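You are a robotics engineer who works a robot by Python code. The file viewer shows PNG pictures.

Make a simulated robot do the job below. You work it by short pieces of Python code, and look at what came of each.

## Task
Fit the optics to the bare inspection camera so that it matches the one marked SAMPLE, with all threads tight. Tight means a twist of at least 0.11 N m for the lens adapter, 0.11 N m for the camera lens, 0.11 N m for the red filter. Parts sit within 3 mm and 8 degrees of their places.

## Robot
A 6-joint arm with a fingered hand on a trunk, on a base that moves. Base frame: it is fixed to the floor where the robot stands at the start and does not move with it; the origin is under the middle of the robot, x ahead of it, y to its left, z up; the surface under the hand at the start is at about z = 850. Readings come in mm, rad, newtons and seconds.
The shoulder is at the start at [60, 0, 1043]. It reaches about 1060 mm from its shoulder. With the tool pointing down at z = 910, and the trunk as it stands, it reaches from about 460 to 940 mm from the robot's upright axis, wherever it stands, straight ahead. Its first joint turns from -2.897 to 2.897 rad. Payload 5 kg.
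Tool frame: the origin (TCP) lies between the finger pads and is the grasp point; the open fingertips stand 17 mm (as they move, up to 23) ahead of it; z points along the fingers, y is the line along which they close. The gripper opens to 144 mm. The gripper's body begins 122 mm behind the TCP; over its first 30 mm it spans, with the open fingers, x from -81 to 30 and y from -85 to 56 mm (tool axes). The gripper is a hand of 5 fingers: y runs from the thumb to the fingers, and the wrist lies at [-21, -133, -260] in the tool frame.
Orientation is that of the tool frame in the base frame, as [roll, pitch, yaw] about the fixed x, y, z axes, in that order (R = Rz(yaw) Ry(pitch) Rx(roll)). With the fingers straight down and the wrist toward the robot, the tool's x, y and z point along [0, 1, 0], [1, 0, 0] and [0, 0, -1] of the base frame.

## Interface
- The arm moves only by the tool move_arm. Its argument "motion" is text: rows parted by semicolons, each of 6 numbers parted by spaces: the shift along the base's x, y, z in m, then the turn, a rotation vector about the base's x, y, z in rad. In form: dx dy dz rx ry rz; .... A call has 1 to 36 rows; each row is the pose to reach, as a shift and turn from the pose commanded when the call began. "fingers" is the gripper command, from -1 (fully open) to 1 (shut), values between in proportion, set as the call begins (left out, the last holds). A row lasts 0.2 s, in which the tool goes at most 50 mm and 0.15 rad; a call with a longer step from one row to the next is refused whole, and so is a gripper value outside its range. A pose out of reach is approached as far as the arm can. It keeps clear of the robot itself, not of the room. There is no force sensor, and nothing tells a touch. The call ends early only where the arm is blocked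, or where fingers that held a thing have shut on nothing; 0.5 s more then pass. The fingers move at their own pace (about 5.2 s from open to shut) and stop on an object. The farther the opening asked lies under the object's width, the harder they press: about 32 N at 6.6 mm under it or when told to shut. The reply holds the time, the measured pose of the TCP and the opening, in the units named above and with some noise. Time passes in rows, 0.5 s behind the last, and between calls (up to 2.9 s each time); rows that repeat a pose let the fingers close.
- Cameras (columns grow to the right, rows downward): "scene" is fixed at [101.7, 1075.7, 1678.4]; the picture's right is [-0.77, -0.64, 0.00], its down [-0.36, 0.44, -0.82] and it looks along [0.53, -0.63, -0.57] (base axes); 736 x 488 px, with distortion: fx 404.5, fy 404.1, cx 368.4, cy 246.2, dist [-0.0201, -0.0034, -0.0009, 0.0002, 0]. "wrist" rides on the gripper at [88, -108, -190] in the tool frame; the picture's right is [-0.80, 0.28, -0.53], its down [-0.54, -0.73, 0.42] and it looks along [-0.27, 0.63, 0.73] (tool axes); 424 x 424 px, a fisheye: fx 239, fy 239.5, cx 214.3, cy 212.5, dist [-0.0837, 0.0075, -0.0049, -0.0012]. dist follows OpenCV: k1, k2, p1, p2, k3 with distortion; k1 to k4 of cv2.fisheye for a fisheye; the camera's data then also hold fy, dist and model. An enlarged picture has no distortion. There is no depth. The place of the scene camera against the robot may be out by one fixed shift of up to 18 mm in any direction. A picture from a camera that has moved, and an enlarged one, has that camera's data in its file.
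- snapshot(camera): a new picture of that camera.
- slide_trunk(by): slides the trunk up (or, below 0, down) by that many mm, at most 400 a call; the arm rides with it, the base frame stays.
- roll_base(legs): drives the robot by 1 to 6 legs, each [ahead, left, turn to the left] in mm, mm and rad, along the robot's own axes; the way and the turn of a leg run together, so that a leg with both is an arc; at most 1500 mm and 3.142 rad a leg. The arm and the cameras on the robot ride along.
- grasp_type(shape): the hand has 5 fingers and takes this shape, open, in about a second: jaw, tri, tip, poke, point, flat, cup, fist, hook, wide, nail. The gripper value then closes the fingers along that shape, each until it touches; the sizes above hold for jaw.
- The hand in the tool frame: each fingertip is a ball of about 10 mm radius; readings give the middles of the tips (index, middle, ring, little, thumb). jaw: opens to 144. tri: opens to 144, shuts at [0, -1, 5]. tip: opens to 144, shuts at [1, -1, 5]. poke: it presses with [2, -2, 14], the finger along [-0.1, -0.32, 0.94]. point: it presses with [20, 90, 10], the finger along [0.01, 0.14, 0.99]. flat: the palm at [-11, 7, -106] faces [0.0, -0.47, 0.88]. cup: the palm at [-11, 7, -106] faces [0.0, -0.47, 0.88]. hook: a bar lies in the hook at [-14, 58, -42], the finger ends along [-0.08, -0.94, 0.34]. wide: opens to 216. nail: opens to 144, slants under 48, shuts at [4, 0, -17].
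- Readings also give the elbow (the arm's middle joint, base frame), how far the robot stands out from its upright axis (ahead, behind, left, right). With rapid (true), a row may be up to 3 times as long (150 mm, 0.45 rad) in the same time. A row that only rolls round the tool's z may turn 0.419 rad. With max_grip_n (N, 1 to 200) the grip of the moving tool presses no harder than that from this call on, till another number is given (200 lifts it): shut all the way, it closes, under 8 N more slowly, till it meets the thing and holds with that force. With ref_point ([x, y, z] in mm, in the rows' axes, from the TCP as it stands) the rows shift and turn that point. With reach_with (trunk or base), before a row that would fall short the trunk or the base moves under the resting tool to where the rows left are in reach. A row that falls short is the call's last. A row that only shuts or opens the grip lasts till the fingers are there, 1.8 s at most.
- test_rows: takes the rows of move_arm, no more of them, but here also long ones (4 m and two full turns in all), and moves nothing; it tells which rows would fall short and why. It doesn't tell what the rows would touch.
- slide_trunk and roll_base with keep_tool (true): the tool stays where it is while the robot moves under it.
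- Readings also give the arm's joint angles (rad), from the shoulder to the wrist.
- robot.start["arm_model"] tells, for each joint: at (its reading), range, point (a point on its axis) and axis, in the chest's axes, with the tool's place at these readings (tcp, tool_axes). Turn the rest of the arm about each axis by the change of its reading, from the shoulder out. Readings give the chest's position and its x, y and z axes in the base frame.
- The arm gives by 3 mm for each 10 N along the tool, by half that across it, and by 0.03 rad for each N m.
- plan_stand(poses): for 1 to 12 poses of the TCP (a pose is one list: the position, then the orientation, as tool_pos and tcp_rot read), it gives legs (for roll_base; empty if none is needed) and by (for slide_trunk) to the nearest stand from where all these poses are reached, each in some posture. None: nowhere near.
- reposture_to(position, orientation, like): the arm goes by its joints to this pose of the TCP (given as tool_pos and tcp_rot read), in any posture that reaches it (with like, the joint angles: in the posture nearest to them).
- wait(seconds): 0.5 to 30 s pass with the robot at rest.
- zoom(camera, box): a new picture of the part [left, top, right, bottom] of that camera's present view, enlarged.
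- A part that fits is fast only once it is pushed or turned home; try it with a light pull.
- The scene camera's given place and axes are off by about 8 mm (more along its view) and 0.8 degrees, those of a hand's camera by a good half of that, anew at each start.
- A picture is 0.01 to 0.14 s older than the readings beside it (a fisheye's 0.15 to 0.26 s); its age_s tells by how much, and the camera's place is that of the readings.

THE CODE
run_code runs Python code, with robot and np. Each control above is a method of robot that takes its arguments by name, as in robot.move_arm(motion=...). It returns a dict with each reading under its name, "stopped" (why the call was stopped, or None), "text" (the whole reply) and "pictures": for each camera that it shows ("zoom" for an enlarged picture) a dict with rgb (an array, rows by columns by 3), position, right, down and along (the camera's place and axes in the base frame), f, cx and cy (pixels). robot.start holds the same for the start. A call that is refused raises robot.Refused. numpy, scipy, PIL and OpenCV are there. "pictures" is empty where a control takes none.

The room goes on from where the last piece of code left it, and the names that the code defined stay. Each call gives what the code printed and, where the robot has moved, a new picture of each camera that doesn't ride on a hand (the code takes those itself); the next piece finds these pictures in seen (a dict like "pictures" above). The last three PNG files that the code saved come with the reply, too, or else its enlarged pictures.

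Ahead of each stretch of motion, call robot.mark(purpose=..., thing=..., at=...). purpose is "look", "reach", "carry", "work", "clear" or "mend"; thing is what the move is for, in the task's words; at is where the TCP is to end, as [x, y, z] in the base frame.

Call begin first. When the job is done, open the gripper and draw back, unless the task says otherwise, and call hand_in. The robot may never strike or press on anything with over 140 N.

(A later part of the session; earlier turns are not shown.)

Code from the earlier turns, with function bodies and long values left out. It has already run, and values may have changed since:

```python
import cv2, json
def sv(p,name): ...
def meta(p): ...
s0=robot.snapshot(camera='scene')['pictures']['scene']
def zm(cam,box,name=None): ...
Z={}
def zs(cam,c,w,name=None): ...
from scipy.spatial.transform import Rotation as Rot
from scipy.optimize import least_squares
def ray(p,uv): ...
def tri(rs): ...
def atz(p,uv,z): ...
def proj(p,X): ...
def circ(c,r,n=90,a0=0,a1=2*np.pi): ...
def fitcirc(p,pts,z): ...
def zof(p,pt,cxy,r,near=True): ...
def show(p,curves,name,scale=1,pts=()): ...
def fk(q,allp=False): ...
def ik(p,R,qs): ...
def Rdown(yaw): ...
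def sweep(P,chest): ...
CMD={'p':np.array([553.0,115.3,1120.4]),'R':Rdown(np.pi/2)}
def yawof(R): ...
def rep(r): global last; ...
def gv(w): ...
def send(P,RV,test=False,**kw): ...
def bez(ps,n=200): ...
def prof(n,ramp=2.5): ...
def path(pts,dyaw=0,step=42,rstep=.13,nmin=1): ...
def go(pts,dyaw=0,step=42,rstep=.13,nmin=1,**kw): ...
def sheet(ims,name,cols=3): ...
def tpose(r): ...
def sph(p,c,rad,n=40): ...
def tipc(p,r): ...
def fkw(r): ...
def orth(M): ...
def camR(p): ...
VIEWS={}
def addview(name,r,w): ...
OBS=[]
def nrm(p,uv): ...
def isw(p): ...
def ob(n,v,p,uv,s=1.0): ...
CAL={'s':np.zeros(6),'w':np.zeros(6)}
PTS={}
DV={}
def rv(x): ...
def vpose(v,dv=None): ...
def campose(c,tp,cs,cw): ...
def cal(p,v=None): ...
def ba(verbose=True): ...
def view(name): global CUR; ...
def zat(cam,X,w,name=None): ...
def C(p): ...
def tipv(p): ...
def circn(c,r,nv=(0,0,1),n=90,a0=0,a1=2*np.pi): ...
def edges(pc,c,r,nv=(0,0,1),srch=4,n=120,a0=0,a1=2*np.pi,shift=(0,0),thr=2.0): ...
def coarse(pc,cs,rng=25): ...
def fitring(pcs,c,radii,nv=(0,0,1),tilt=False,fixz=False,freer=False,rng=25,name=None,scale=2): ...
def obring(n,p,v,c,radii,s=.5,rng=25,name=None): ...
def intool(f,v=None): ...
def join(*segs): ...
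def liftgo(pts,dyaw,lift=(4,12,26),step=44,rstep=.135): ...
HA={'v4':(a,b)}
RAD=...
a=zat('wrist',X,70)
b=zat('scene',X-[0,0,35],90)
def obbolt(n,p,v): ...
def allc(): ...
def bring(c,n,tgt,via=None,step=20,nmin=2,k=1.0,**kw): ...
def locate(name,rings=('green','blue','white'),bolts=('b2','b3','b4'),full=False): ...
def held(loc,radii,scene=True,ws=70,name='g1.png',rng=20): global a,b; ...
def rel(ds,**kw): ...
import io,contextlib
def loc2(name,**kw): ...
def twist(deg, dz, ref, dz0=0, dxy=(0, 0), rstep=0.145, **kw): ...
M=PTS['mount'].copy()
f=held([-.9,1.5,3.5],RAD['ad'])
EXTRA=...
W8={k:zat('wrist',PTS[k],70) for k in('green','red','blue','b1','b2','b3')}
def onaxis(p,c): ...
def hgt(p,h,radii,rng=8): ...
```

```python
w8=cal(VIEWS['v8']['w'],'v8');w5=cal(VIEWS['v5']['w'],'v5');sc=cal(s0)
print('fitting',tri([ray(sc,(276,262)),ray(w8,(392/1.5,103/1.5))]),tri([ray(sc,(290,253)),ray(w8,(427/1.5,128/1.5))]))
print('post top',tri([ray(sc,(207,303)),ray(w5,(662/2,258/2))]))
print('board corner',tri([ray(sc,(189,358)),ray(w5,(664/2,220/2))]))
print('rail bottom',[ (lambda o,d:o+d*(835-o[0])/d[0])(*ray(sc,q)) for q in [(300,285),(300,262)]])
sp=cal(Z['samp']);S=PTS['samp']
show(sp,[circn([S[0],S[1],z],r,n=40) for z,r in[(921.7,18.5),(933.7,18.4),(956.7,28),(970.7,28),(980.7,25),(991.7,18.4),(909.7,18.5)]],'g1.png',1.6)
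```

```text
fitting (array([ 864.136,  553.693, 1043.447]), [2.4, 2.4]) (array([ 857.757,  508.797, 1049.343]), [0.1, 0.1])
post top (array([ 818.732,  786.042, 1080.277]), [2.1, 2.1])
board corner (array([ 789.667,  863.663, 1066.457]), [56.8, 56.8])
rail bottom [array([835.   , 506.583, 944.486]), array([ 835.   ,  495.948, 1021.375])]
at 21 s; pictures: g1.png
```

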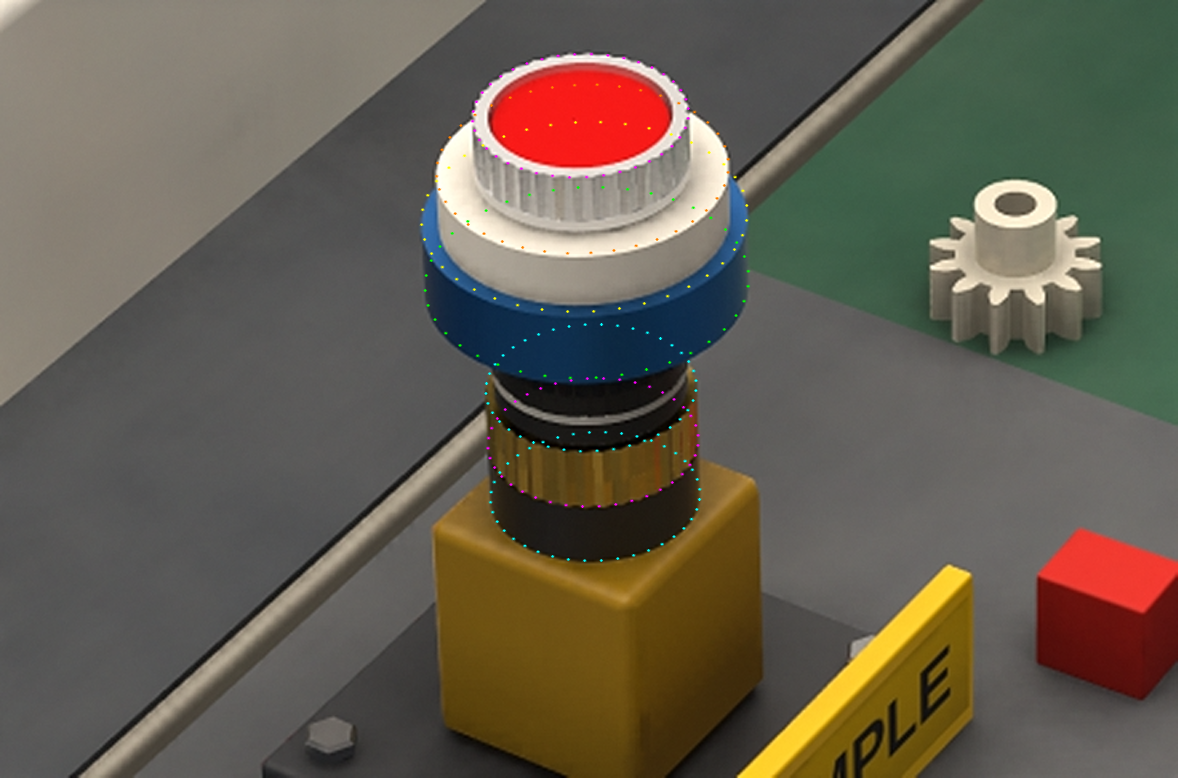

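```python
M=PTS['mount'].copy()
twist(-135,-.6,M-vpose(CUR)[0])
print(last['joint angles'],last['fingertips'])
def vis(k,v=None):
    w=cal(VIEWS[v or CUR]['w'],v or CUR);X=PTS[k]
    if (X-w['position'])@w['along']<=0: return False
    u=proj(w,X)[0]
    if np.hypot(u[0]-214,u[1]-212)>190: return False
    poly=np.array([(192,235),(225,190),(285,145),(330,150),(430,230),(430,375),(370,365),(320,310),(265,345),(190,325),(183,270)],np.float32)
    if cv2.pointPolygonTest(poly,(float(u[0]),float(u[1])),False)>=0: return False
    if k[0]=='b' and k[1].isdigit():
        o=w['position']
        for z in np.linspace(868,990,30):
            Y=X+(o-X)*(z-X[2])/(o[2]-X[2])
            if np.linalg.norm(Y[:2]-PTS['mount'][:2])<(34 if z<912 else TOPR(z)+4): return False
    return True
TOPR=lambda z:18.5 if z<940 else -10
LAND=['green','red','blue','white','samp','gear']
def auto(name,full=False):
    view(name);rs=[k for k in LAND if vis(k)];bs=[k for k in('b1','b2','b3','b4') if vis(k)];print(rs,bs)
    loc2(name,rings=rs,bolts=bs,full=full)
auto('v9')
f=held([-.9,1.5,3.5],RAD['ad'],scene=False);print([hgt(p,14,RAD['ad']) for p in HA[CUR]])
```

```text
t 25.4 stop None pos [615.9, 459.2, 937.6] err [-1.1  0.5  1.6] yaw -39.9 rerr [-1. -0.  1.] w 29.2
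[-0.258, 0.632, 0.0, 1.299, -1.148, 2.164, 1.827] [[12.7, 23.8, 4.5], [-11.4, 25.0, 5.3], [-35.8, -5.4, -93.4], [-52.0, -7.9, -99.6], [-0.3, -25.6, 4.3]]
['green', 'red', 'gear'] ['b1', 'b4']
  dropped green
  dropped red
  dropped gear
res [ 1.3 18.1]
dv [ 0.39  0.57 -0.98  0.28 -0.    0.39] tool [614.64 459.82 937.02] -cmd [-2.37  1.11  1.01]
W  {'c': array([612.475, 458.588, 933.97 ]), 'n': array([-0.002,  0.003,  1.   ]), 'r': array([18.4 , 12.65]), 'med': 0.054, 'N': 200} [-0.993  2.308  3.034] [ 0.037  0.009 -0.999]
[((14.94, -1.93), 0.113, 199), ((13.97, -0.05), 0.072, 152)]
at 25 s; pictures: scene, g1.png
```

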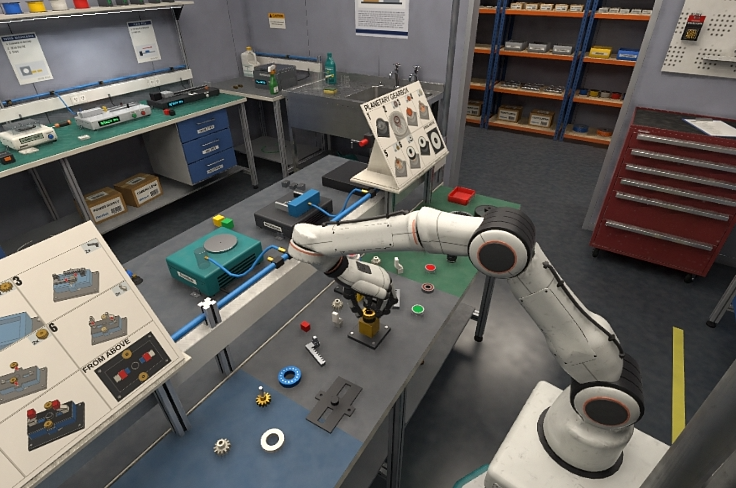

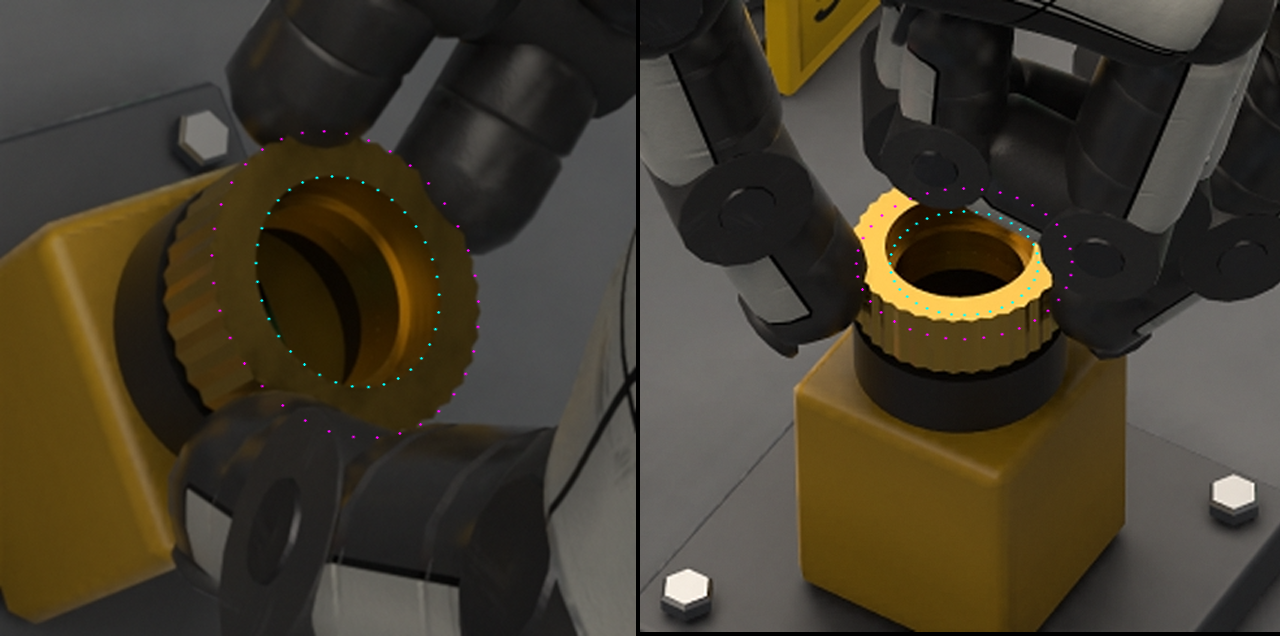

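```python
print({k:v.round(1) for k,v in DV.items()})
sp_=CMD['p'].copy()
def laststep(P,RV): 
    return np.r_[P[-1]-P[-2],1000*(RV[-1]-RV[-2])] if len(P)>1 else np.zeros(6)
LS={}
CMD['p']=np.array([553.0,115.3,1120.4]);LS['v1']=laststep(*path([[640,-380,1080],[668,-478,960]],np.radians(-30)))
CMD['p']=np.array([668,-478,960.]);LS['v2']=laststep(*path([[676.2,-489.6,915],[676.2,-489.6,869.5]],0,25))
CMD['p']=np.array([677.2,-489.9,868.5]);LS['v4']=laststep(*liftgo([[675,-485,1010],[595,35,1000]],105))
CMD['p']=np.array([595,455,1000.]);LS['v6']=laststep(*path([[615.6,456.6,968.7],[615.6,456.6,943.7]],0,20))
CMD['p']=sp_
LS['v6'][3:]=np.array([20,36,0])*np.diff(prof(7))[-1]
LS['v7']=np.array([0,0,-.2,0,0,0])
def tl(deg):
    n=1
    while np.diff(np.r_[0,prof(n,1.5)]).max()*abs(np.radians(deg))>.145: n+=1
    return np.array([0,0,0,0,0,1000*np.radians(deg)*np.diff(prof(n,1.5))[-1]])
LS['v8']=tl(-70);LS['v9']=tl(-135);print(LS)
# wide search in v9
OBS[:]=[o for o in OBS if o[1]!='v9'];DV['v9']=-.33*LS['v9']
W9={k:zat('wrist',PTS[k],70) for k in('green','red','b1','b4','b3','gear')}
sheet([show(C(W9[k]),allc()+[circn(PTS['b1'],3.7,n=12)],None) for k in W9],'g1.png')
```

```text
{'v0': array([ 0. , -0.4,  0.1, -0.4,  0.3, -0.7]), 'v1': array([-0.2, -0.2, -0.5, -0. ,  0.2,  0. ]), 'v2': array([ 0.3,  0.1,  0.5, -0.1, -0. , -0.1]), 'v3': array([ 0. ,  0.1,  0. , -0. ,  0. , -0. ]), 'v4': array([-0.2,  0.3,  0.2,  0.3, -0. , -0.9]), 'v5': array([-0.4,  0.5, -0.6, -0.9,  0.1, -0.5]), 'v6': array([-0. , -0.5,  1.5,  1. , -0.1,  0.1]), 'v7': array([ 0. , -0.2, -0.2,  0.1,  0. , -0.3]), 'v8': array([ 0.4,  0.2, -0.7,  0.4, -0.1, 17.6]), 'v9': array([ 0.4,  0.6, -1. ,  0.3, -0. ,  0.4])}
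{'v1': array([ 1.48 , -5.179, -6.342,  0.   ,  0.   , -6.713]), 'v2': array([ 0.   ,  0.   , -4.014,  0.   ,  0.   ,  0.   ]), 'v4': array([-1.259,  8.184, -0.157,  0.   ,  0.   , 25.104]), 'v6': array([ 0.   ,  0.   , -3.425,  0.87 ,  1.565,  0.   ]), 'v7': array([ 0. ,  0. , -0.2,  0. ,  0. ,  0. ]), 'v8': array([  0.  ,   0.  ,   0.  ,   0.  ,   0.  , -46.99]), 'v9': array([  0.   ,   0.   ,   0.   ,   0.   ,   0.   , -47.124])}
at 25 s; pictures: g1.png
```

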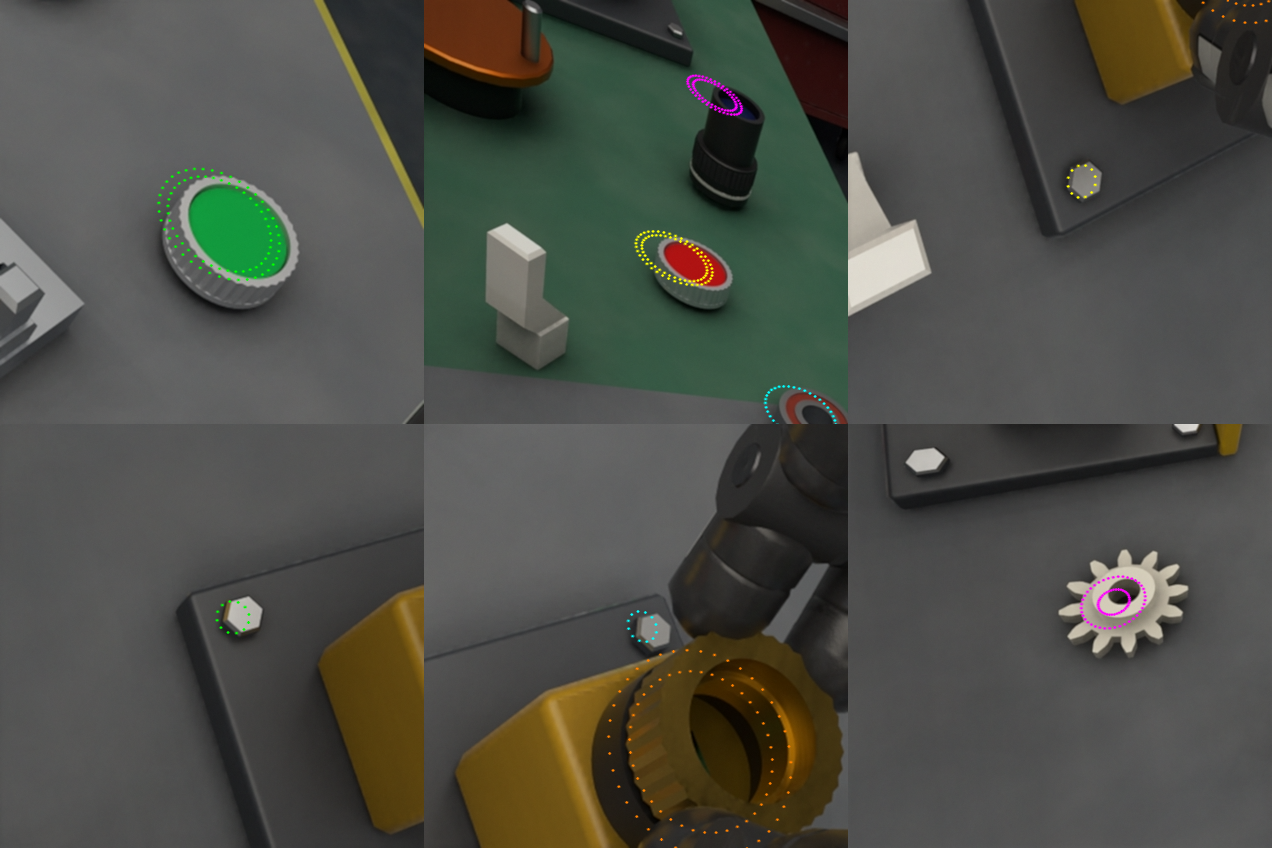

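```python
def prior(v):
    s=LS.get(v,np.zeros(6));Cv=np.diag(np.array([.45,.45,.45,.9,.9,.9])**2)+.16*np.outer(s,s)
    return -.35*s,np.linalg.inv(np.linalg.cholesky(Cv))
def ba(verbose=True):
    names=sorted({o[0] for o in OBS if o[0][0]!='#'});vs=[v for v in VIEWS if any(o[1]==v for o in OBS)]
    x0=np.r_[CAL['s'],CAL['w'],np.concatenate([DV.get(v,np.zeros(6)) for v in vs]),np.concatenate([PTS[n] for n in names])]
    nv=len(vs);PR=[prior(v) for v in vs]
    def f(x):
        cs,cw=x[:6],x[6:12];dv=x[12:12+6*nv].reshape(-1,6);P=dict(zip(names,x[12+6*nv:].reshape(-1,3)))
        tp={v:vpose(v,d) for v,d in zip(vs,dv)};cp={v:campose('w',tp[v],cs,cw) for v in vs};sc=campose('s',None,cs,cw)
        res=[]
        for n,v,c,d,sig in OBS:
            t,R=tp[v] if c=='w' else (VIEWS[v]['t'],VIEWS[v]['R'])
            X=t+R@VIEWS[v]['tips'][int(n[1])] if n[0]=='#' else P[n]
            o,Rc=sc if c=='s' else cp[v];e=Rc.T@(X-o);res.append((e/np.sqrt(e@e)-d)/sig)
        return np.r_[np.concatenate(res),cs/[15,15,15,14,14,14],cw/[4,4,4,7,7,7],np.concatenate([L@(d-m) for d,(m,L) in zip(dv,PR)]),(x[12+6*nv:]-x0[12+6*nv:])/300,[g(P) for g in EXTRA]]
    s=least_squares(f,x0,loss='soft_l1',f_scale=2.5);x=s.x
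    CAL['s'],CAL['w']=x[:6],x[6:12]
    for v,d in zip(vs,x[12:12+6*nv].reshape(-1,6)): DV[v]=d
    sd=np.sqrt(np.diag(np.linalg.inv(s.jac.T@s.jac)))
    for n,p,e in zip(names,x[12+6*nv:].reshape(-1,3),sd[12+6*nv:].reshape(-1,3)):
        PTS[n]=p
        if verbose: print(n,p.round(1),e.round(1))
    print('scene',CAL['s'].round(1),sd[:6].round(1));print('wrist',CAL['w'].round(1),sd[6:12].round(1))
    e=np.linalg.norm(s.fun[:3*len(OBS)].reshape(-1,3),axis=1)
    print('rms',np.sqrt((e**2).mean()).round(2),[(o[0],o[1],o[2],round(float(k),1)) for o,k in zip(OBS,e) if k>2])
DV['v9']=-.8*LS['v9']
for k in('b1','b4','b3'): obbolt(k,W9[k],'v9')
for k in('green','red','gear'): obring(k,W9[k],'v9',PTS[k],RAD[k],rng=20)
obring('lens',W9['red'],'v9',PTS['lens'],RAD['lens'],rng=20)
ba();print({k:v.round(1) for k,v in DV.items()})
for v in('v7','v8','v9'): print(v,[hgt(p,14.2,RAD['ad']) for p in HA[v]],vpose(v)[0]-VIEWS[v]['cmd'])
_send=send
def send(P,RV,test=False,**kw):
    global LASTSTEP
    if not test: LASTSTEP=laststep([CMD['p']]+list(P),[np.zeros(3)]+list(RV))
    return _send(P,RV,test,**kw)
def view(name):
    w=robot.snapshot(camera='wrist')['pictures']['wrist'];addview(name,last,w);VIEWS[name]['w']=w
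    global CUR;CUR=name;LS[name]=LASTSTEP.copy();DV[name]=-.35*LASTSTEP
    return w
```

```text
b1 v9 [642.748 497.285   3.982]
b4 v9 [652.018 427.753   3.91 ]
b3 v9 [582.563 418.353   3.915]
green v9 {'c': array([556.213, 299.324, 864.811]), 'n': array([0., 0., 1.]), 'r': array([18.311, 15.614]), 'med': 0.07, 'N': 240}
red v9 {'c': array([639.39 , 100.137, 864.81 ]), 'n': array([0., 0., 1.]), 'r': array([15.389, 15.39 ]), 'med': 0.057, 'N': 240}
gear v9 {'c': array([760.147, 432.338, 873.722]), 'n': array([0., 0., 1.]), 'r': array([8.066, 4.004]), 'med': 0.055, 'N': 233}
lens v9 {'c': array([610.519,   6.332, 900.371]), 'n': array([0., 0., 1.]), 'r': array([12.675, 12.679]), 'med': 0.378, 'N': 232}
ad [ 678.5 -491.6  866.6] [0.4 0.8 1. ]
b1 [644.1 496.9 866.1] [0.3 0.3 0.7]
b2 [574.7 487.4 866.1] [0.3 0.3 0.7]
b3 [584.2 417.9 866.1] [0.3 0.2 0.7]
b4 [653.5 427.4 866.1] [0.3 0.3 0.7]
bA [ 639.  -245.4  866.9] [0.5 0.7 0.9]
bB [ 623.2 -127.3  866.2] [0.6 0.9 1.1]
blue [670.  702.6 864.4] [0.4 0.5 0.8]
gear [761.5 432.3 874.3] [0.4 0.3 0.7]
green [558.  298.7 865.3] [0.2 0.3 0.7]
knob [ 655.3 -364.3  892. ] [0.4 0.4 0.9]
lens [613.5   5.8 901. ] [0.3 0.5 0.7]
mount [614.1 457.4 922.2] [0.3 0.2 0.7]
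red [641.7 100.2 865.3] [0.3 0.4 0.7]
samp [782.  338.7 992.2] [0.5 0.3 0.7]
tc [ 590.8 -554.2  850.9] [ 3.1 12.2  6.9]
tr [ 786.7 -495.   880.8] [2.  2.5 2.7]
white [570.6 838.2 860.6] [0.4 0.7 0.8]
scene [ -9.5  -0.4  14.2  -3.4 -13.4   3.2] [1.5 0.9 1.8 0.8 1.6 0.6]
wrist [ 5.5  0.6  0.4 -3.4 -4.6  2.1] [0.3 0.3 0.5 0.8 0.7 0.8]
rms 0.59 []
{'v0': array([-0.2, -0.7,  0.4, -0.7,  0.3, -0.3]), 'v1': array([-0.3, -0.6, -0.4, -0.1,  0.1, -0.4]), 'v2': array([ 0.1,  0.1,  1.4,  0. ,  0. , -0.1]), 'v3': array([ 0.,  0., -0., -0.,  0., -0.]), 'v4': array([ 0.1,  0.7,  0.2,  0.4, -0.3, -0.4]), 'v5': array([-0.4,  0.7, -0.3, -0.9,  0.1,  0.1]), 'v6': array([-0.3, -0.3,  2.4, -0.2, -0.9,  0.4]), 'v7': array([0. , 0.1, 0.1, 0.2, 0. , 0.3]), 'v8': array([ 0.1, -0.1, -0.4,  0.6, -0.1, 19.2]), 'v9': array([ 0.7, -0.3,  0. , -0.2,  0. , 40.6])}
v7 [((14.67, -0.2), 0.051, 203), ((14.35, 0.18), 0.079, 194)] [-1.116 -1.218  2.16 ]
v8 [((14.75, 0.13), 0.055, 204), ((14.32, 0.0), 0.077, 212)] [-1.352 -1.761  2.739]
v9 [((13.94, -0.27), 0.091, 203), ((13.98, -0.02), 0.07, 152)] [-2.042  0.229  2.031]
at 25 s; pictures: none, as the robot has not moved
```

```python
OFF=np.array([-1.5,-1.0,1.5]);YAW=[np.degrees(yawof(CMD['R']))]
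def tcpfor(yaw,z,loc=(0,1.2)):
    p=np.r_[PTS['mount'][:2],z]-OFF;return p-Rdown(np.radians(yaw))@np.r_[loc,0]
def rollrows(y1,z1,rstep,hold=1,dz0=0,loc=(0,1.2),ramp=1.5):
    y0=YAW[0];d=np.radians(y1-y0);n=1
    while np.diff(np.r_[0,prof(n,ramp)]).max()*abs(d)>rstep: n+=1
    u=prof(n,ramp);z0=CMD['p'][2]+OFF[2];e0=CMD['p']-tcpfor(y0,z0,loc)
    tilt=Rot.from_matrix(CMD['R']@Rdown(np.radians(y0)).T).as_rotvec()
    P=[CMD['p'].copy()]*hold;RV=[np.zeros(3)]*hold
    for i,x in enumerate(u):
        y=y0+(y1-y0)*x;k=max(0,1-2*x)
        P.append(tcpfor(y,z0+dz0*min(1,(i+1)/2)+(z1-z0-dz0)*x,loc)+e0*k)
        w=Rot.from_matrix(rv(tilt*k)@Rdown(np.radians(y))@CMD['R'].T).as_rotvec()
        if abs(d*x)>1 and w[2]*d<0: w=w*(1-2*np.pi/np.linalg.norm(w))
        RV.append(w)
    return P,RV
def roll(y1,z1,rstep,hold=1,dz0=0,loc=(0,1.2),ramp=1.5,**kw):
    P,RV=rollrows(y1,z1,rstep,hold,dz0,loc,ramp);r=send(P,RV,**kw)
    if not kw.get('test'): YAW[0]=y1
    return r
print(YAW,len(rollrows(200,936.6,.146)[0]));print(roll(200,936.6,.146,test=True))
robot.mark(purpose='work',thing='lens adapter',at=[615,457,936])
roll(200,936.6,.146,fingers=gv(45));print(last['joint angles'],last['fingertips'])
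view('v10');f=held([0,1.2,.5],RAD['ad'],scene=False);print([hgt(p,14,RAD['ad']) for p in HA[CUR]])
```

```text
[np.float64(-39.98856595528421)] 32
every row is in reach
fingertips at the last pose, as now bent (base frame): [[595.0, 475.0, 931.0], [618.0, 484.0, 931.0], [651.0, 464.0, 1029.0], [666.0, 467.0, 1036.0], [624.0, 433.0, 932.0]]
t 33.1 stop None pos [615.8, 456.3, 936.4] err [-0.2 -0.9  1.3] yaw -159.8 rerr [-4. -9.  4.] w 45.3
[0.129, 0.586, 0.0, 1.368, -0.023, 1.845, -2.763] [[11.7, 31.9, 4.9], [-11.8, 32.3, 5.2], [-34.6, -9.5, -78.8], [-50.5, -12.9, -88.2], [-0.1, -34.0, 4.1]]
W  {'c': array([615.209, 459.095, 935.433]), 'n': array([0.01 , 0.005, 1.   ]), 'r': array([18.4 , 12.65]), 'med': 0.05, 'N': 233} [-0.611  2.333  1.268] [-0.017 -0.004 -1.   ]
[((15.93, -0.37), 0.104, 234), ((13.93, 0.06), 0.208, 126)]
at 33 s; pictures: scene, g1.png
```

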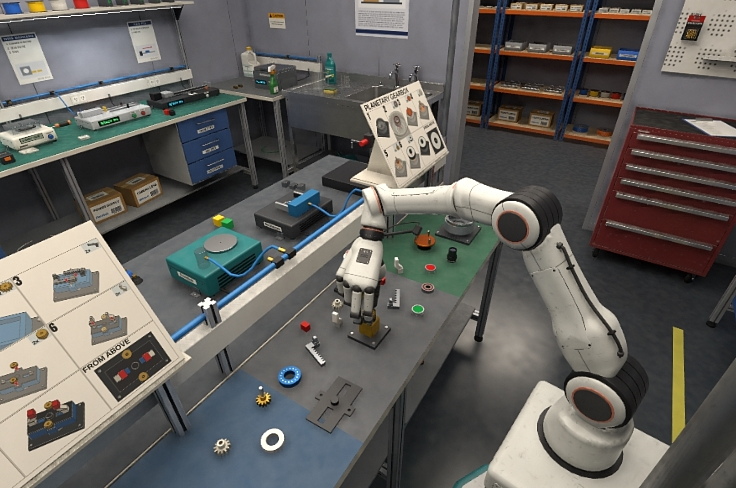

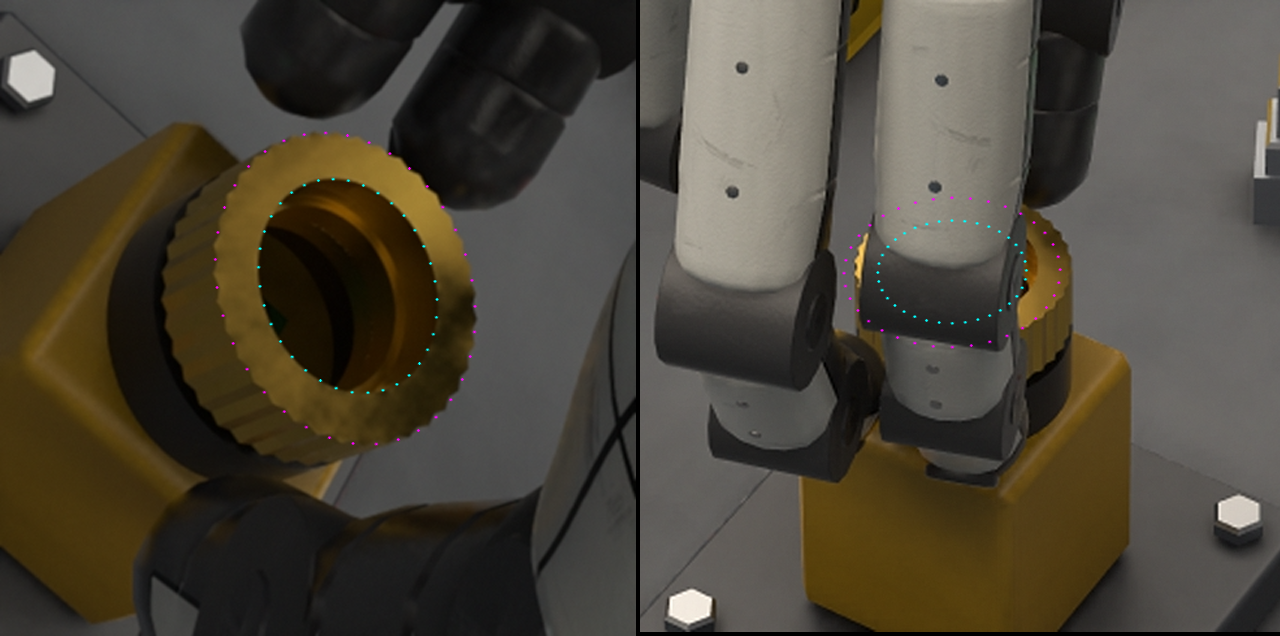

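```python
def quiet(fn,*a_,**k):
    with contextlib.redirect_stdout(io.StringIO()): return fn(*a_,**k)
def solvev(name):
    O=[o for o in OBS if o[1]==name and o[2]=='w'];m,L=prior(name)
    def f(d):
        o,Rc=campose('w',vpose(name,d),CAL['s'],CAL['w']);res=[]
        for n,v,c,dd,sig in O:
            e=Rc.T@(PTS[n]-o);res.append((e/np.sqrt(e@e)-dd)/sig)
        return np.r_[np.concatenate(res) if res else [],L@(d-m)]
    s=least_squares(f,m,loss='soft_l1',f_scale=2.5);DV[name]=s.x
    e=np.linalg.norm(s.fun[:-6].reshape(-1,3),axis=1)
    if len(e) and e.max()>4:
        bad=O[int(e.argmax())];OBS[:]=[o for o in OBS if o is not bad];return solvev(name)
    return {o[0]:round(float(k),1) for o,k in zip(O,e)}
def auto(name):
    view(name);OBS[:]=[o for o in OBS if o[1]!=name]
    for k in [k for k in('b1','b2','b3','b4') if vis(k)]:
        try: quiet(obbolt,k,zat('wrist',PTS[k],70),name)
        except Exception as e: pass
    solvev(name)
    for k in [k for k in LAND if vis(k)]:
        try:
            f=quiet(obring,k,zat('wrist',PTS[k],70),name,PTS[k],RAD[k],rng=18)
            if f['N']<170 or f['med']>.15: OBS.pop()
        except Exception as e: pass
    r=solvev(name);t,R=vpose(name);print(r,'dv',DV[name].round(1),'tool',t.round(2),'-cmd',(t-CMD['p']).round(2))
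def knurl(p,f,ks=range(24,50)):
    pc=C(p);e=edges(pc,f['c'],f['r'][0],f['n'],srch=5,n=720,thr=1.5)
    X=np.array([atz(pc,q,f['c'][2]) for q in e])-f['c'];an=np.arctan2(X[:,1],X[:,0]);r=np.hypot(X[:,0],X[:,1]);r=np.clip(r-np.median(r),-.4,.4)
    A={k:(r*np.exp(1j*k*an)).mean()*2 for k in ks};k=max(A,key=lambda k:abs(A[k]))
    ph=np.degrees(np.angle(A[k]))/k;y=np.degrees(yawof(vpose(p['view'])[1]))
    return dict(k=k,amp=round(abs(A[k]),2),world=round(ph%(360/k),2),tool=round((ph-y)%(360/k),2))
def kn(v,radii,h):
    p=HA[v][0];return knurl(p,fitring([C(p)],PTS['mount']+[0,0,h],radii,rng=12))
auto('v10')
for v in('v7','v8','v9','v10'): print(v,kn(v,RAD['ad'],14),hgt(HA[v][0],14,RAD['ad']))
roll(-40,935.2,.146,dz0=-.6,fingers=1,max_grip_n=12);print(last['fingertips'])
auto('v11');f=held([0,1.2,.5],RAD['ad'],scene=False);print([hgt(p,13.3,RAD['ad']) for p in HA[CUR]],knurl(a,f))
```

```text
{'b2': 1.3, 'b3': 1.4, 'white': 2.1, 'gear': 1.3} dv [-0.4 -1.1  0.2  2.4  0.  -5.9] tool [614.99 455.57 936.9 ] -cmd [-1.03 -1.65  1.8 ]
v7 {'k': 36, 'amp': np.float64(0.2), 'world': np.float64(0.19), 'tool': np.float64(5.06)} ((14.67, -0.2), 0.047, 204)
v8 {'k': 36, 'amp': np.float64(0.18), 'world': np.float64(2.72), 'tool': np.float64(6.96)} ((14.75, 0.13), 0.054, 204)
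v9 {'k': 36, 'amp': np.float64(0.18), 'world': np.float64(8.33), 'tool': np.float64(6.03)} ((13.94, -0.27), 0.056, 203)
v10 {'k': 36, 'amp': np.float64(0.19), 'world': np.float64(5.58), 'tool': np.float64(5.7)} ((14.53, -0.4), 0.098, 232)
t 40.8 stop None pos [615.5, 459.3, 936.1] err [-0.9  0.   2.4] yaw -40.0 rerr [-1. -1.  0.] w 31.0
[[12.1, 25.2, 5.3], [-12.8, 24.8, 4.8], [-35.9, -5.8, -92.9], [-51.9, -8.2, -100.1], [-1.0, -25.3, 3.9]]
{'b1': 0.5, 'b4': 0.4, 'green': 0.8, 'red': 0.6, 'gear': 0.9} dv [ 0.5 -1.3 -0.5 -0.7 -0.2 40.9] tool [615.82 458.19 935.43] -cmd [-0.56 -1.08  1.73]
W  {'c': array([613.26 , 457.203, 934.507]), 'n': array([ 0.003, -0.   ,  1.   ]), 'r': array([18.4 , 12.65]), 'med': 0.058, 'N': 220} [-1.428  2.339  0.924] [ 0.004 -0.001 -1.   ]
[((13.46, -0.04), 0.052, 221), ((13.43, 0.16), 0.096, 200)] {'k': 36, 'amp': np.float64(0.15), 'world': np.float64(9.9), 'tool': np.float64(7.51)}
at 41 s; pictures: scene, g1.png
```

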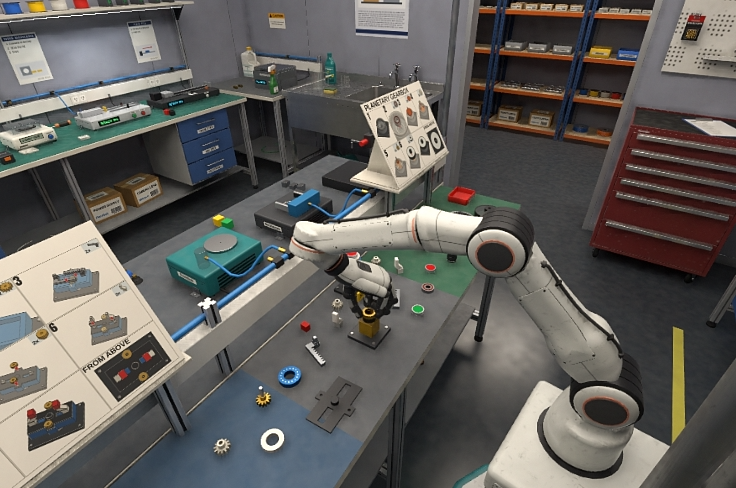

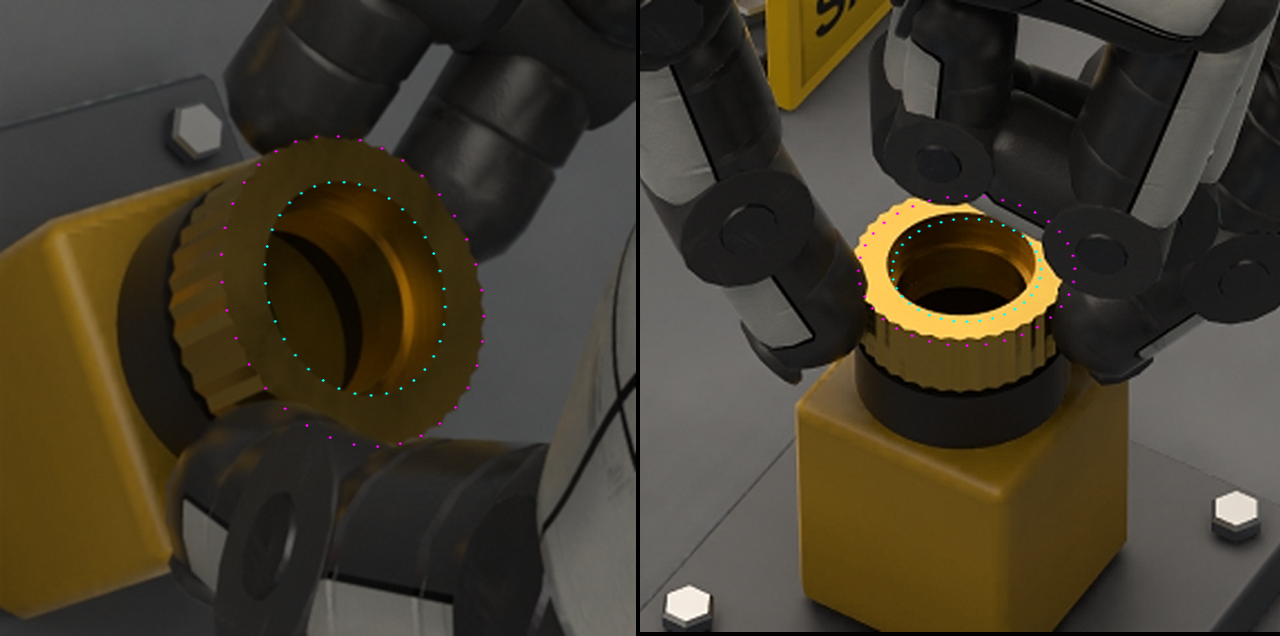

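```python
VN=[12]
def nv():
    VN[0]+=1;return 'v%d'%VN[0]
OFF=np.array([-1.1,-1.2,1.6])
def check(radii,h,loc=(0,1.5,.5),name='g1.png'):
    auto(nv());f=held(loc,radii,scene=False,name=name);print([hgt(p,h,radii) for p in HA[CUR]],knurl(a,f),[last['fingertips'][i] for i in(0,1,4)]);return f
roll(203,935.7,.147,loc=(0,1.6),fingers=gv(45));check(RAD['ad'],13.4,name='g0.png')
roll(-58,934.8,.147,dz0=-.3,loc=(0,1.6),fingers=1);f=check(RAD['ad'],12.9)
```

```text
t 48.5 stop None pos [615.5, 455.8, 934.9] err [-0.3 -1.3  0.8] yaw -156.8 rerr [-4. -5.  3.] w 46.1
{'b2': 1.0, 'b3': 1.5, 'green': 1.0, 'gear': 0.9} dv [-0.4  0.5 -0.5  0.2 -0.1 -7.8] tool [615.11 456.43 935.36] -cmd [-0.73 -0.65  1.26]
W  {'c': array([614.652, 458.447, 934.704]), 'n': array([0.005, 0.004, 1.   ]), 'r': array([18.4 , 12.65]), 'med': 0.059, 'N': 235} [-0.356  2.04   0.643] [-0.01  -0.004 -1.   ]
[((14.13, -0.18), 0.097, 236), ((13.42, 0.23), 0.235, 111)] {'k': 36, 'amp': np.float64(0.2), 'world': np.float64(7.15), 'tool': np.float64(4.48)} [[11.7, 31.8, 5.8], [-13.6, 32.2, 6.1], [0.2, -35.0, 3.7]]
t 56.8 stop None pos [615.3, 459.4, 934.3] err [-1.3  0.   1.1] yaw -58.2 rerr [ 4. -1. -4.] w 30.2
{'b1': 0.7, 'b3': 0.0, 'b4': 1.0, 'green': 0.4, 'red': 1.3, 'gear': 0.2} dv [ 0.2 -0.7 -0.5  1.   0.1  2.6] tool [615.36 458.32 934.21] -cmd [-1.2  -1.08  1.01]
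W  {'c': array([613.385, 457.701, 933.95 ]), 'n': array([-0.001,  0.003,  1.   ]), 'r': array([18.4 , 12.65]), 'med': 0.06, 'N': 220} [-0.519  2.006  0.259] [-0.007 -0.004 -1.   ]
[((12.78, -0.24), 0.06, 223), ((12.99, -0.04), 0.142, 142)] {'k': 36, 'amp': np.float64(0.18), 'world': np.float64(5.74), 'tool': np.float64(3.8)} [[12.2, 25.0, 4.4], [-12.8, 24.2, 5.6], [-0.1, -26.1, 3.8]]
at 57 s; pictures: scene, g0.png, g1.png
```

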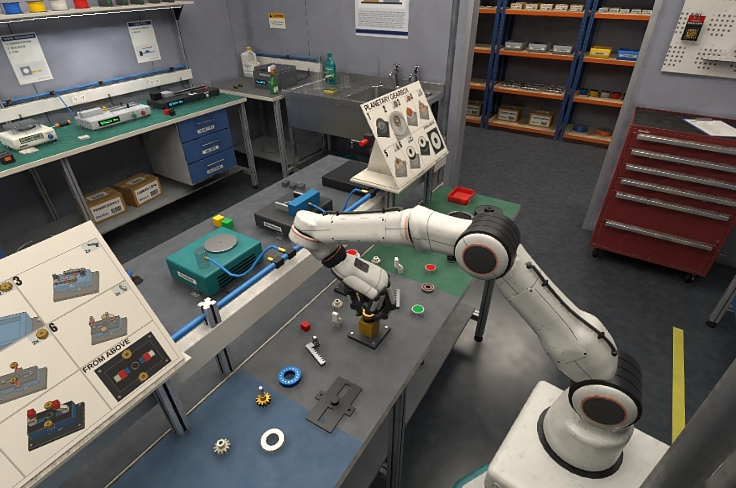

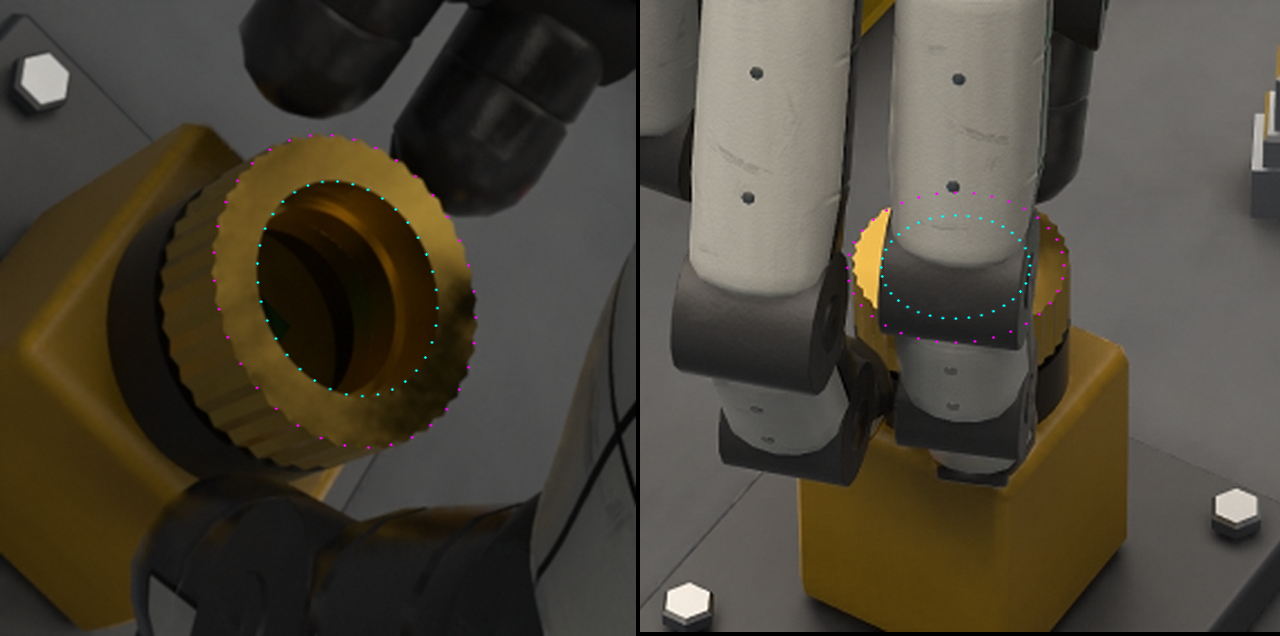

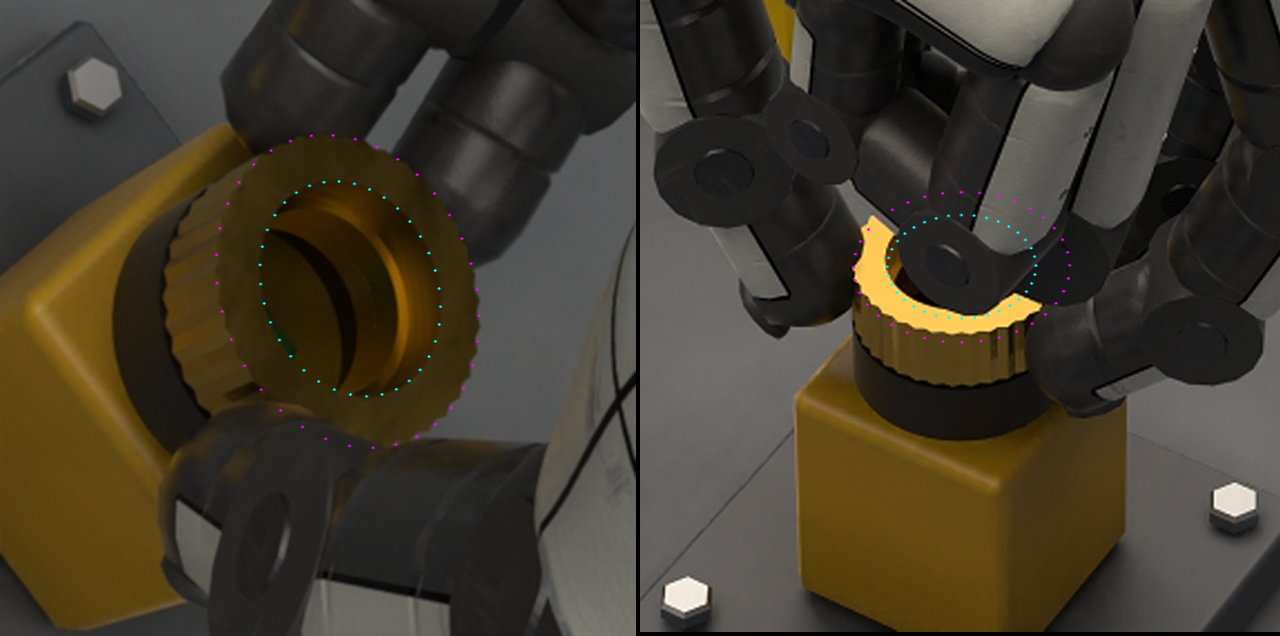

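```python
roll(203,935.3,.147,loc=(0,1.7),fingers=gv(45));check(RAD['ad'],12.9,name='/tmp/x.jpg')
roll(-58,934.4,.147,dz0=-.3,loc=(0,1.7),fingers=1);f=check(RAD['ad'],12.3)
```

```text
t 65.0 stop None pos [614.1, 456.3, 934.0] err [-1.8 -0.7  0.3] yaw -156.8 rerr [-1. -7.  3.] w 45.3
{'b2': 1.1, 'b3': 1.0, 'gear': 0.5} dv [ 0.1  0.2  0.1  0.2 -0.  -8. ] tool [615.12 456.93 934.72] -cmd [-0.76 -0.05  1.02]
W  {'c': array([614.675, 458.602, 933.615]), 'n': array([0.006, 0.001, 1.   ]), 'r': array([18.4 , 12.65]), 'med': 0.062, 'N': 237} [-0.228  1.717  1.099] [-0.012 -0.005 -1.   ]
[((13.26, -0.18), 0.109, 233), ((12.72, 0.1), 0.254, 118)] {'k': 36, 'amp': np.float64(0.2), 'world': np.float64(5.77), 'tool': np.float64(3.11)} [[12.8, 31.7, 4.9], [-13.6, 32.1, 4.8], [0.3, -33.0, 4.4]]
t 73.0 stop None pos [615.4, 459.4, 933.4] err [-1.3 -0.1  0.6] yaw -57.9 rerr [ 2. -2.  2.] w 30.2
{'b1': 0.8, 'b3': 1.3, 'b4': 0.4, 'green': 0.8, 'red': 1.4, 'gear': 1.9} dv [ 0.1 -0.5  0.1 -4.3  0.  42.1] tool [615.41 458.76 934.21] -cmd [-1.24 -0.69  1.41]
W  {'c': array([613.064, 457.393, 933.681]), 'n': array([ 0.001, -0.006,  1.   ]), 'r': array([18.4 , 12.65]), 'med': 0.06, 'N': 226} [-0.199  2.708  0.522] [ 0.007  0.001 -1.   ]
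[((12.89, 0.04), 0.056, 226), ((12.33, 0.12), 0.146, 122)] {'k': 36, 'amp': np.float64(0.16), 'world': np.float64(9.46), 'tool': np.float64(4.94)} [[13.2, 24.5, 4.5], [-11.8, 24.8, 4.7], [-0.3, -25.6, 3.5]]
at 73 s; pictures: scene, g1.png
```

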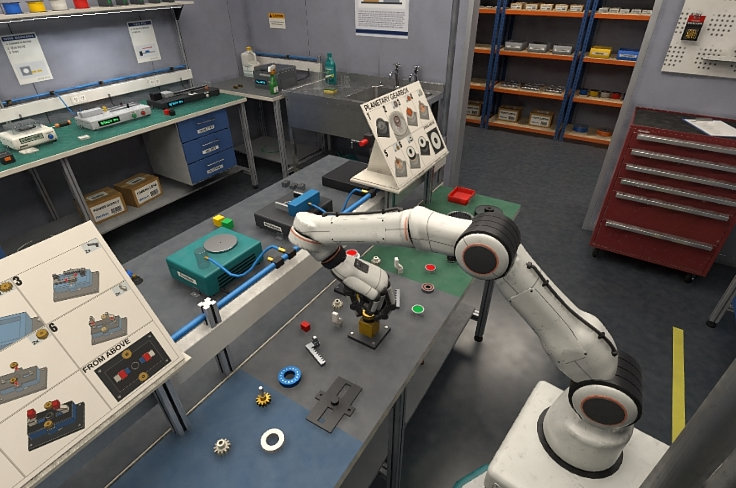

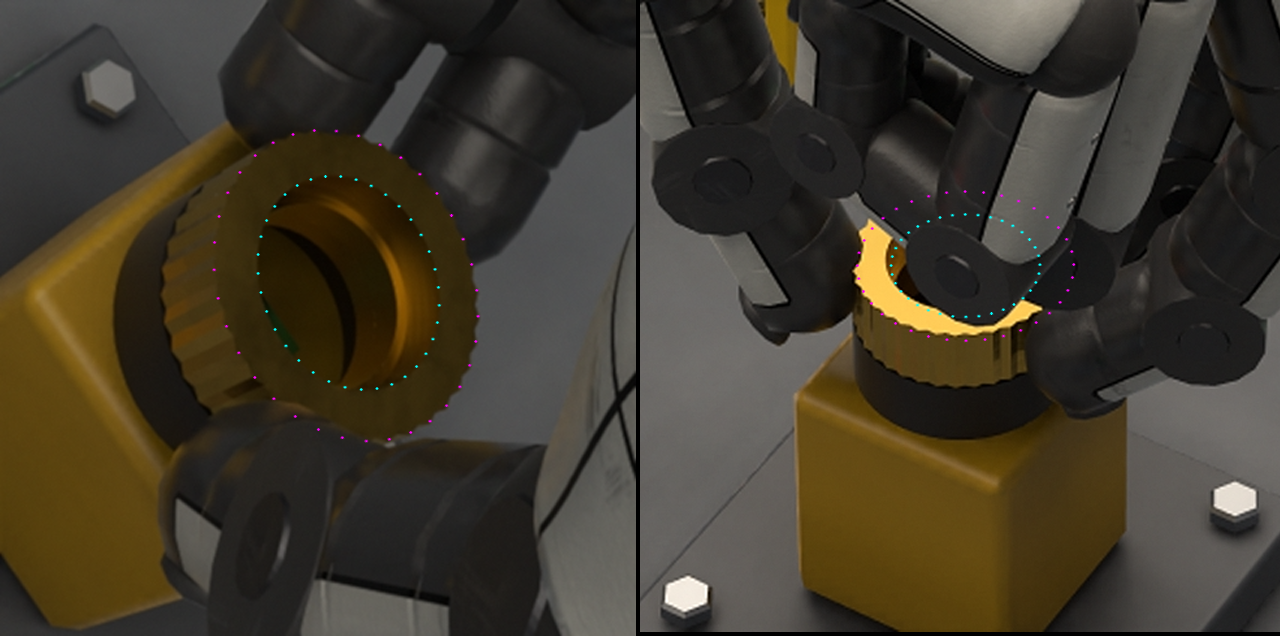

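```python
def front(p,h,r,arc=50):
    pc=C(p);M=PTS['mount'];a0=np.arctan2(*(pc['position']-M)[1::-1])
    for it in range(2):
        e=edges(pc,M+[0,0,h],r,srch=4,n=200,a0=a0-np.radians(arc),a1=a0+np.radians(arc))
        z=np.array([zof(pc,q,M,r) for q in e])-M[2];z=z[np.abs(z-np.median(z))<.6];h=z.mean()
    return round(float(h),2)
print([(v,front(HA[v][1],h,18.3,35)) for v,h in(('v8',14.3),('v9',14),('v11',13.4),('v14',12.9),('v16',12.3))])
roll(203,935.0,.147,loc=(0,1.7),fingers=gv(45));check(RAD['ad'],12.3,name='/tmp/x.jpg')
roll(60,934.5,.147,dz0=-.2,loc=(0,1.7),ramp=2.5,fingers=1);f=check(RAD['ad'],12);print(front(b,12,18.3,35))
```

```text
[('v8', 14.37), ('v9', 13.88), ('v11', 13.41), ('v14', 12.91), ('v16', 12.24)]
t 81.2 stop None pos [614.5, 456.6, 934.4] err [-1.4 -0.4  1. ] yaw -156.8 rerr [-2. -2.  3.] w 45.7
{'b2': 0.7, 'b3': 1.2, 'green': 0.7, 'gear': 1.3} dv [ 0.1 -0.6  0.3 -0.2 -0.6 -2.8] tool [615.12 455.61 935.  ] -cmd [-0.76 -1.37  1.6 ]
W  {'c': array([614.686, 458.27 , 933.43 ]), 'n': array([0.007, 0.002, 1.   ]), 'r': array([18.4 , 12.65]), 'med': 0.059, 'N': 235} [-0.637  2.62   1.558] [-0.009 -0.004 -1.   ]
[((12.65, -0.28), 0.103, 233), ((12.1, 0.23), 0.245, 127)] {'k': 36, 'amp': np.float64(0.19), 'world': np.float64(6.39), 'tool': np.float64(3.39)} [[12.3, 32.2, 5.1], [-11.7, 31.9, 5.4], [0.5, -32.9, 3.5]]
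t 86.9 stop None pos [612.0, 458.0, 933.3] err [-1.7 -1.4  0.4] yaw 60.3 rerr [-4.  4.  6.] w 29.2
{'b1': 0.5, 'b2': 0.7, 'samp': 0.5, 'gear': 0.8} dv [ 0.5 -0.5 -0.4 -0.2  0.4  2.5] tool [612.18 457.28 934.02] -cmd [-1.55 -2.12  1.12]
W  {'c': array([614.287, 456.221, 932.532]), 'n': array([-0.003, -0.001,  1.   ]), 'r': array([18.4 , 12.65]), 'med': 0.053, 'N': 219} [0.12  2.357 1.481] [-0.006 -0.004 -1.   ]
[((11.83, -0.21), 0.108, 219), ((12.05, -0.08), 0.078, 155)] {'k': 36, 'amp': np.float64(0.15), 'world': np.float64(0.27), 'tool': np.float64(9.84)} [[13.0, 25.8, 4.7], [-12.6, 23.9, 6.2], [-4.1, -25.3, 4.0]]
12.13
at 87 s; pictures: scene, g1.png
```

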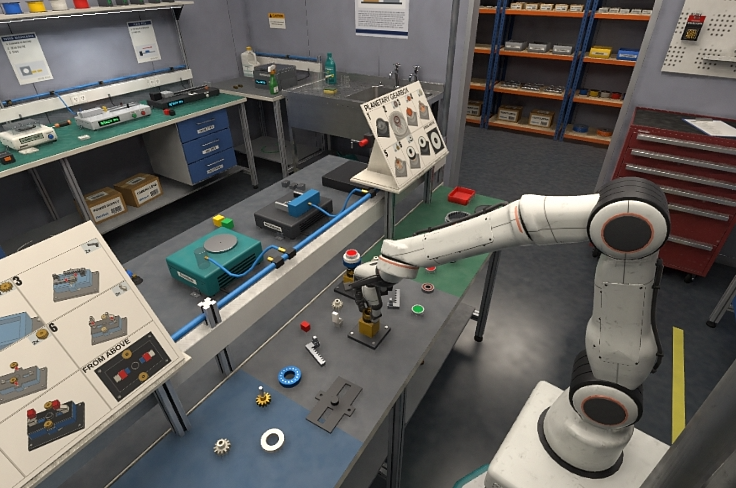

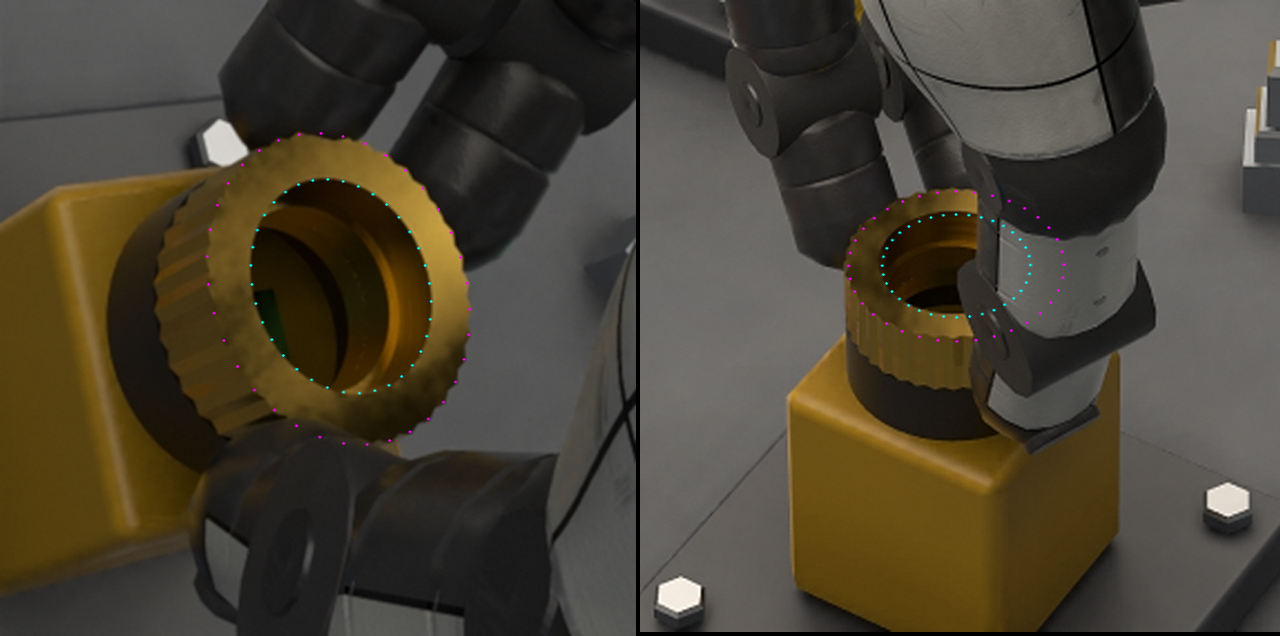

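```python
P,RV=rollrows(45,934.5,.09,hold=0,loc=(0,1.7),ramp=2.5)
P.append(P[-1]);RV.append(RV[-1]*1.01)
send(P,RV,max_grip_n=16,fingers=1);YAW[0]=np.degrees(yawof(CMD['R']))
f=check(RAD['ad'],12)
def yerr(v=None): return (Rot.from_matrix(vpose(v or CUR)[1]@CMD['R'].T).as_rotvec()*1000).round(1)
print('yaw err loaded',yerr())
```

```text
t 88.5 stop None pos [613.1, 458.7, 934.5] err [-0.9 -1.1  1.6] yaw 45.3 rerr [-7.  5.  8.] w 29.9
{'b1': 0.6, 'b2': 1.0, 'samp': 1.3, 'gear': 2.7} dv [ 0.9 -0.2  0.5  0.5 -0.6  2.8] tool [613.37 459.4  934.59] -cmd [-0.64 -0.36  1.69]
W  {'c': array([614.374, 457.295, 933.652]), 'n': array([0.001, 0.001, 1.   ]), 'r': array([18.4 , 12.65]), 'med': 0.048, 'N': 217} [-0.787  2.19   0.943] [-0.004  0.001 -1.   ]
[((11.59, 0.25), 0.054, 214), ((12.04, -0.05), 0.148, 101)] {'k': 36, 'amp': np.float64(0.18), 'world': np.float64(0.06), 'tool': np.float64(4.58)} [[13.1, 24.4, 4.9], [-13.0, 24.1, 5.5], [-2.5, -25.3, 2.7]]
yaw err loaded [-4.4  3.4 10.9]
at 89 s; pictures: scene, g1.png
```

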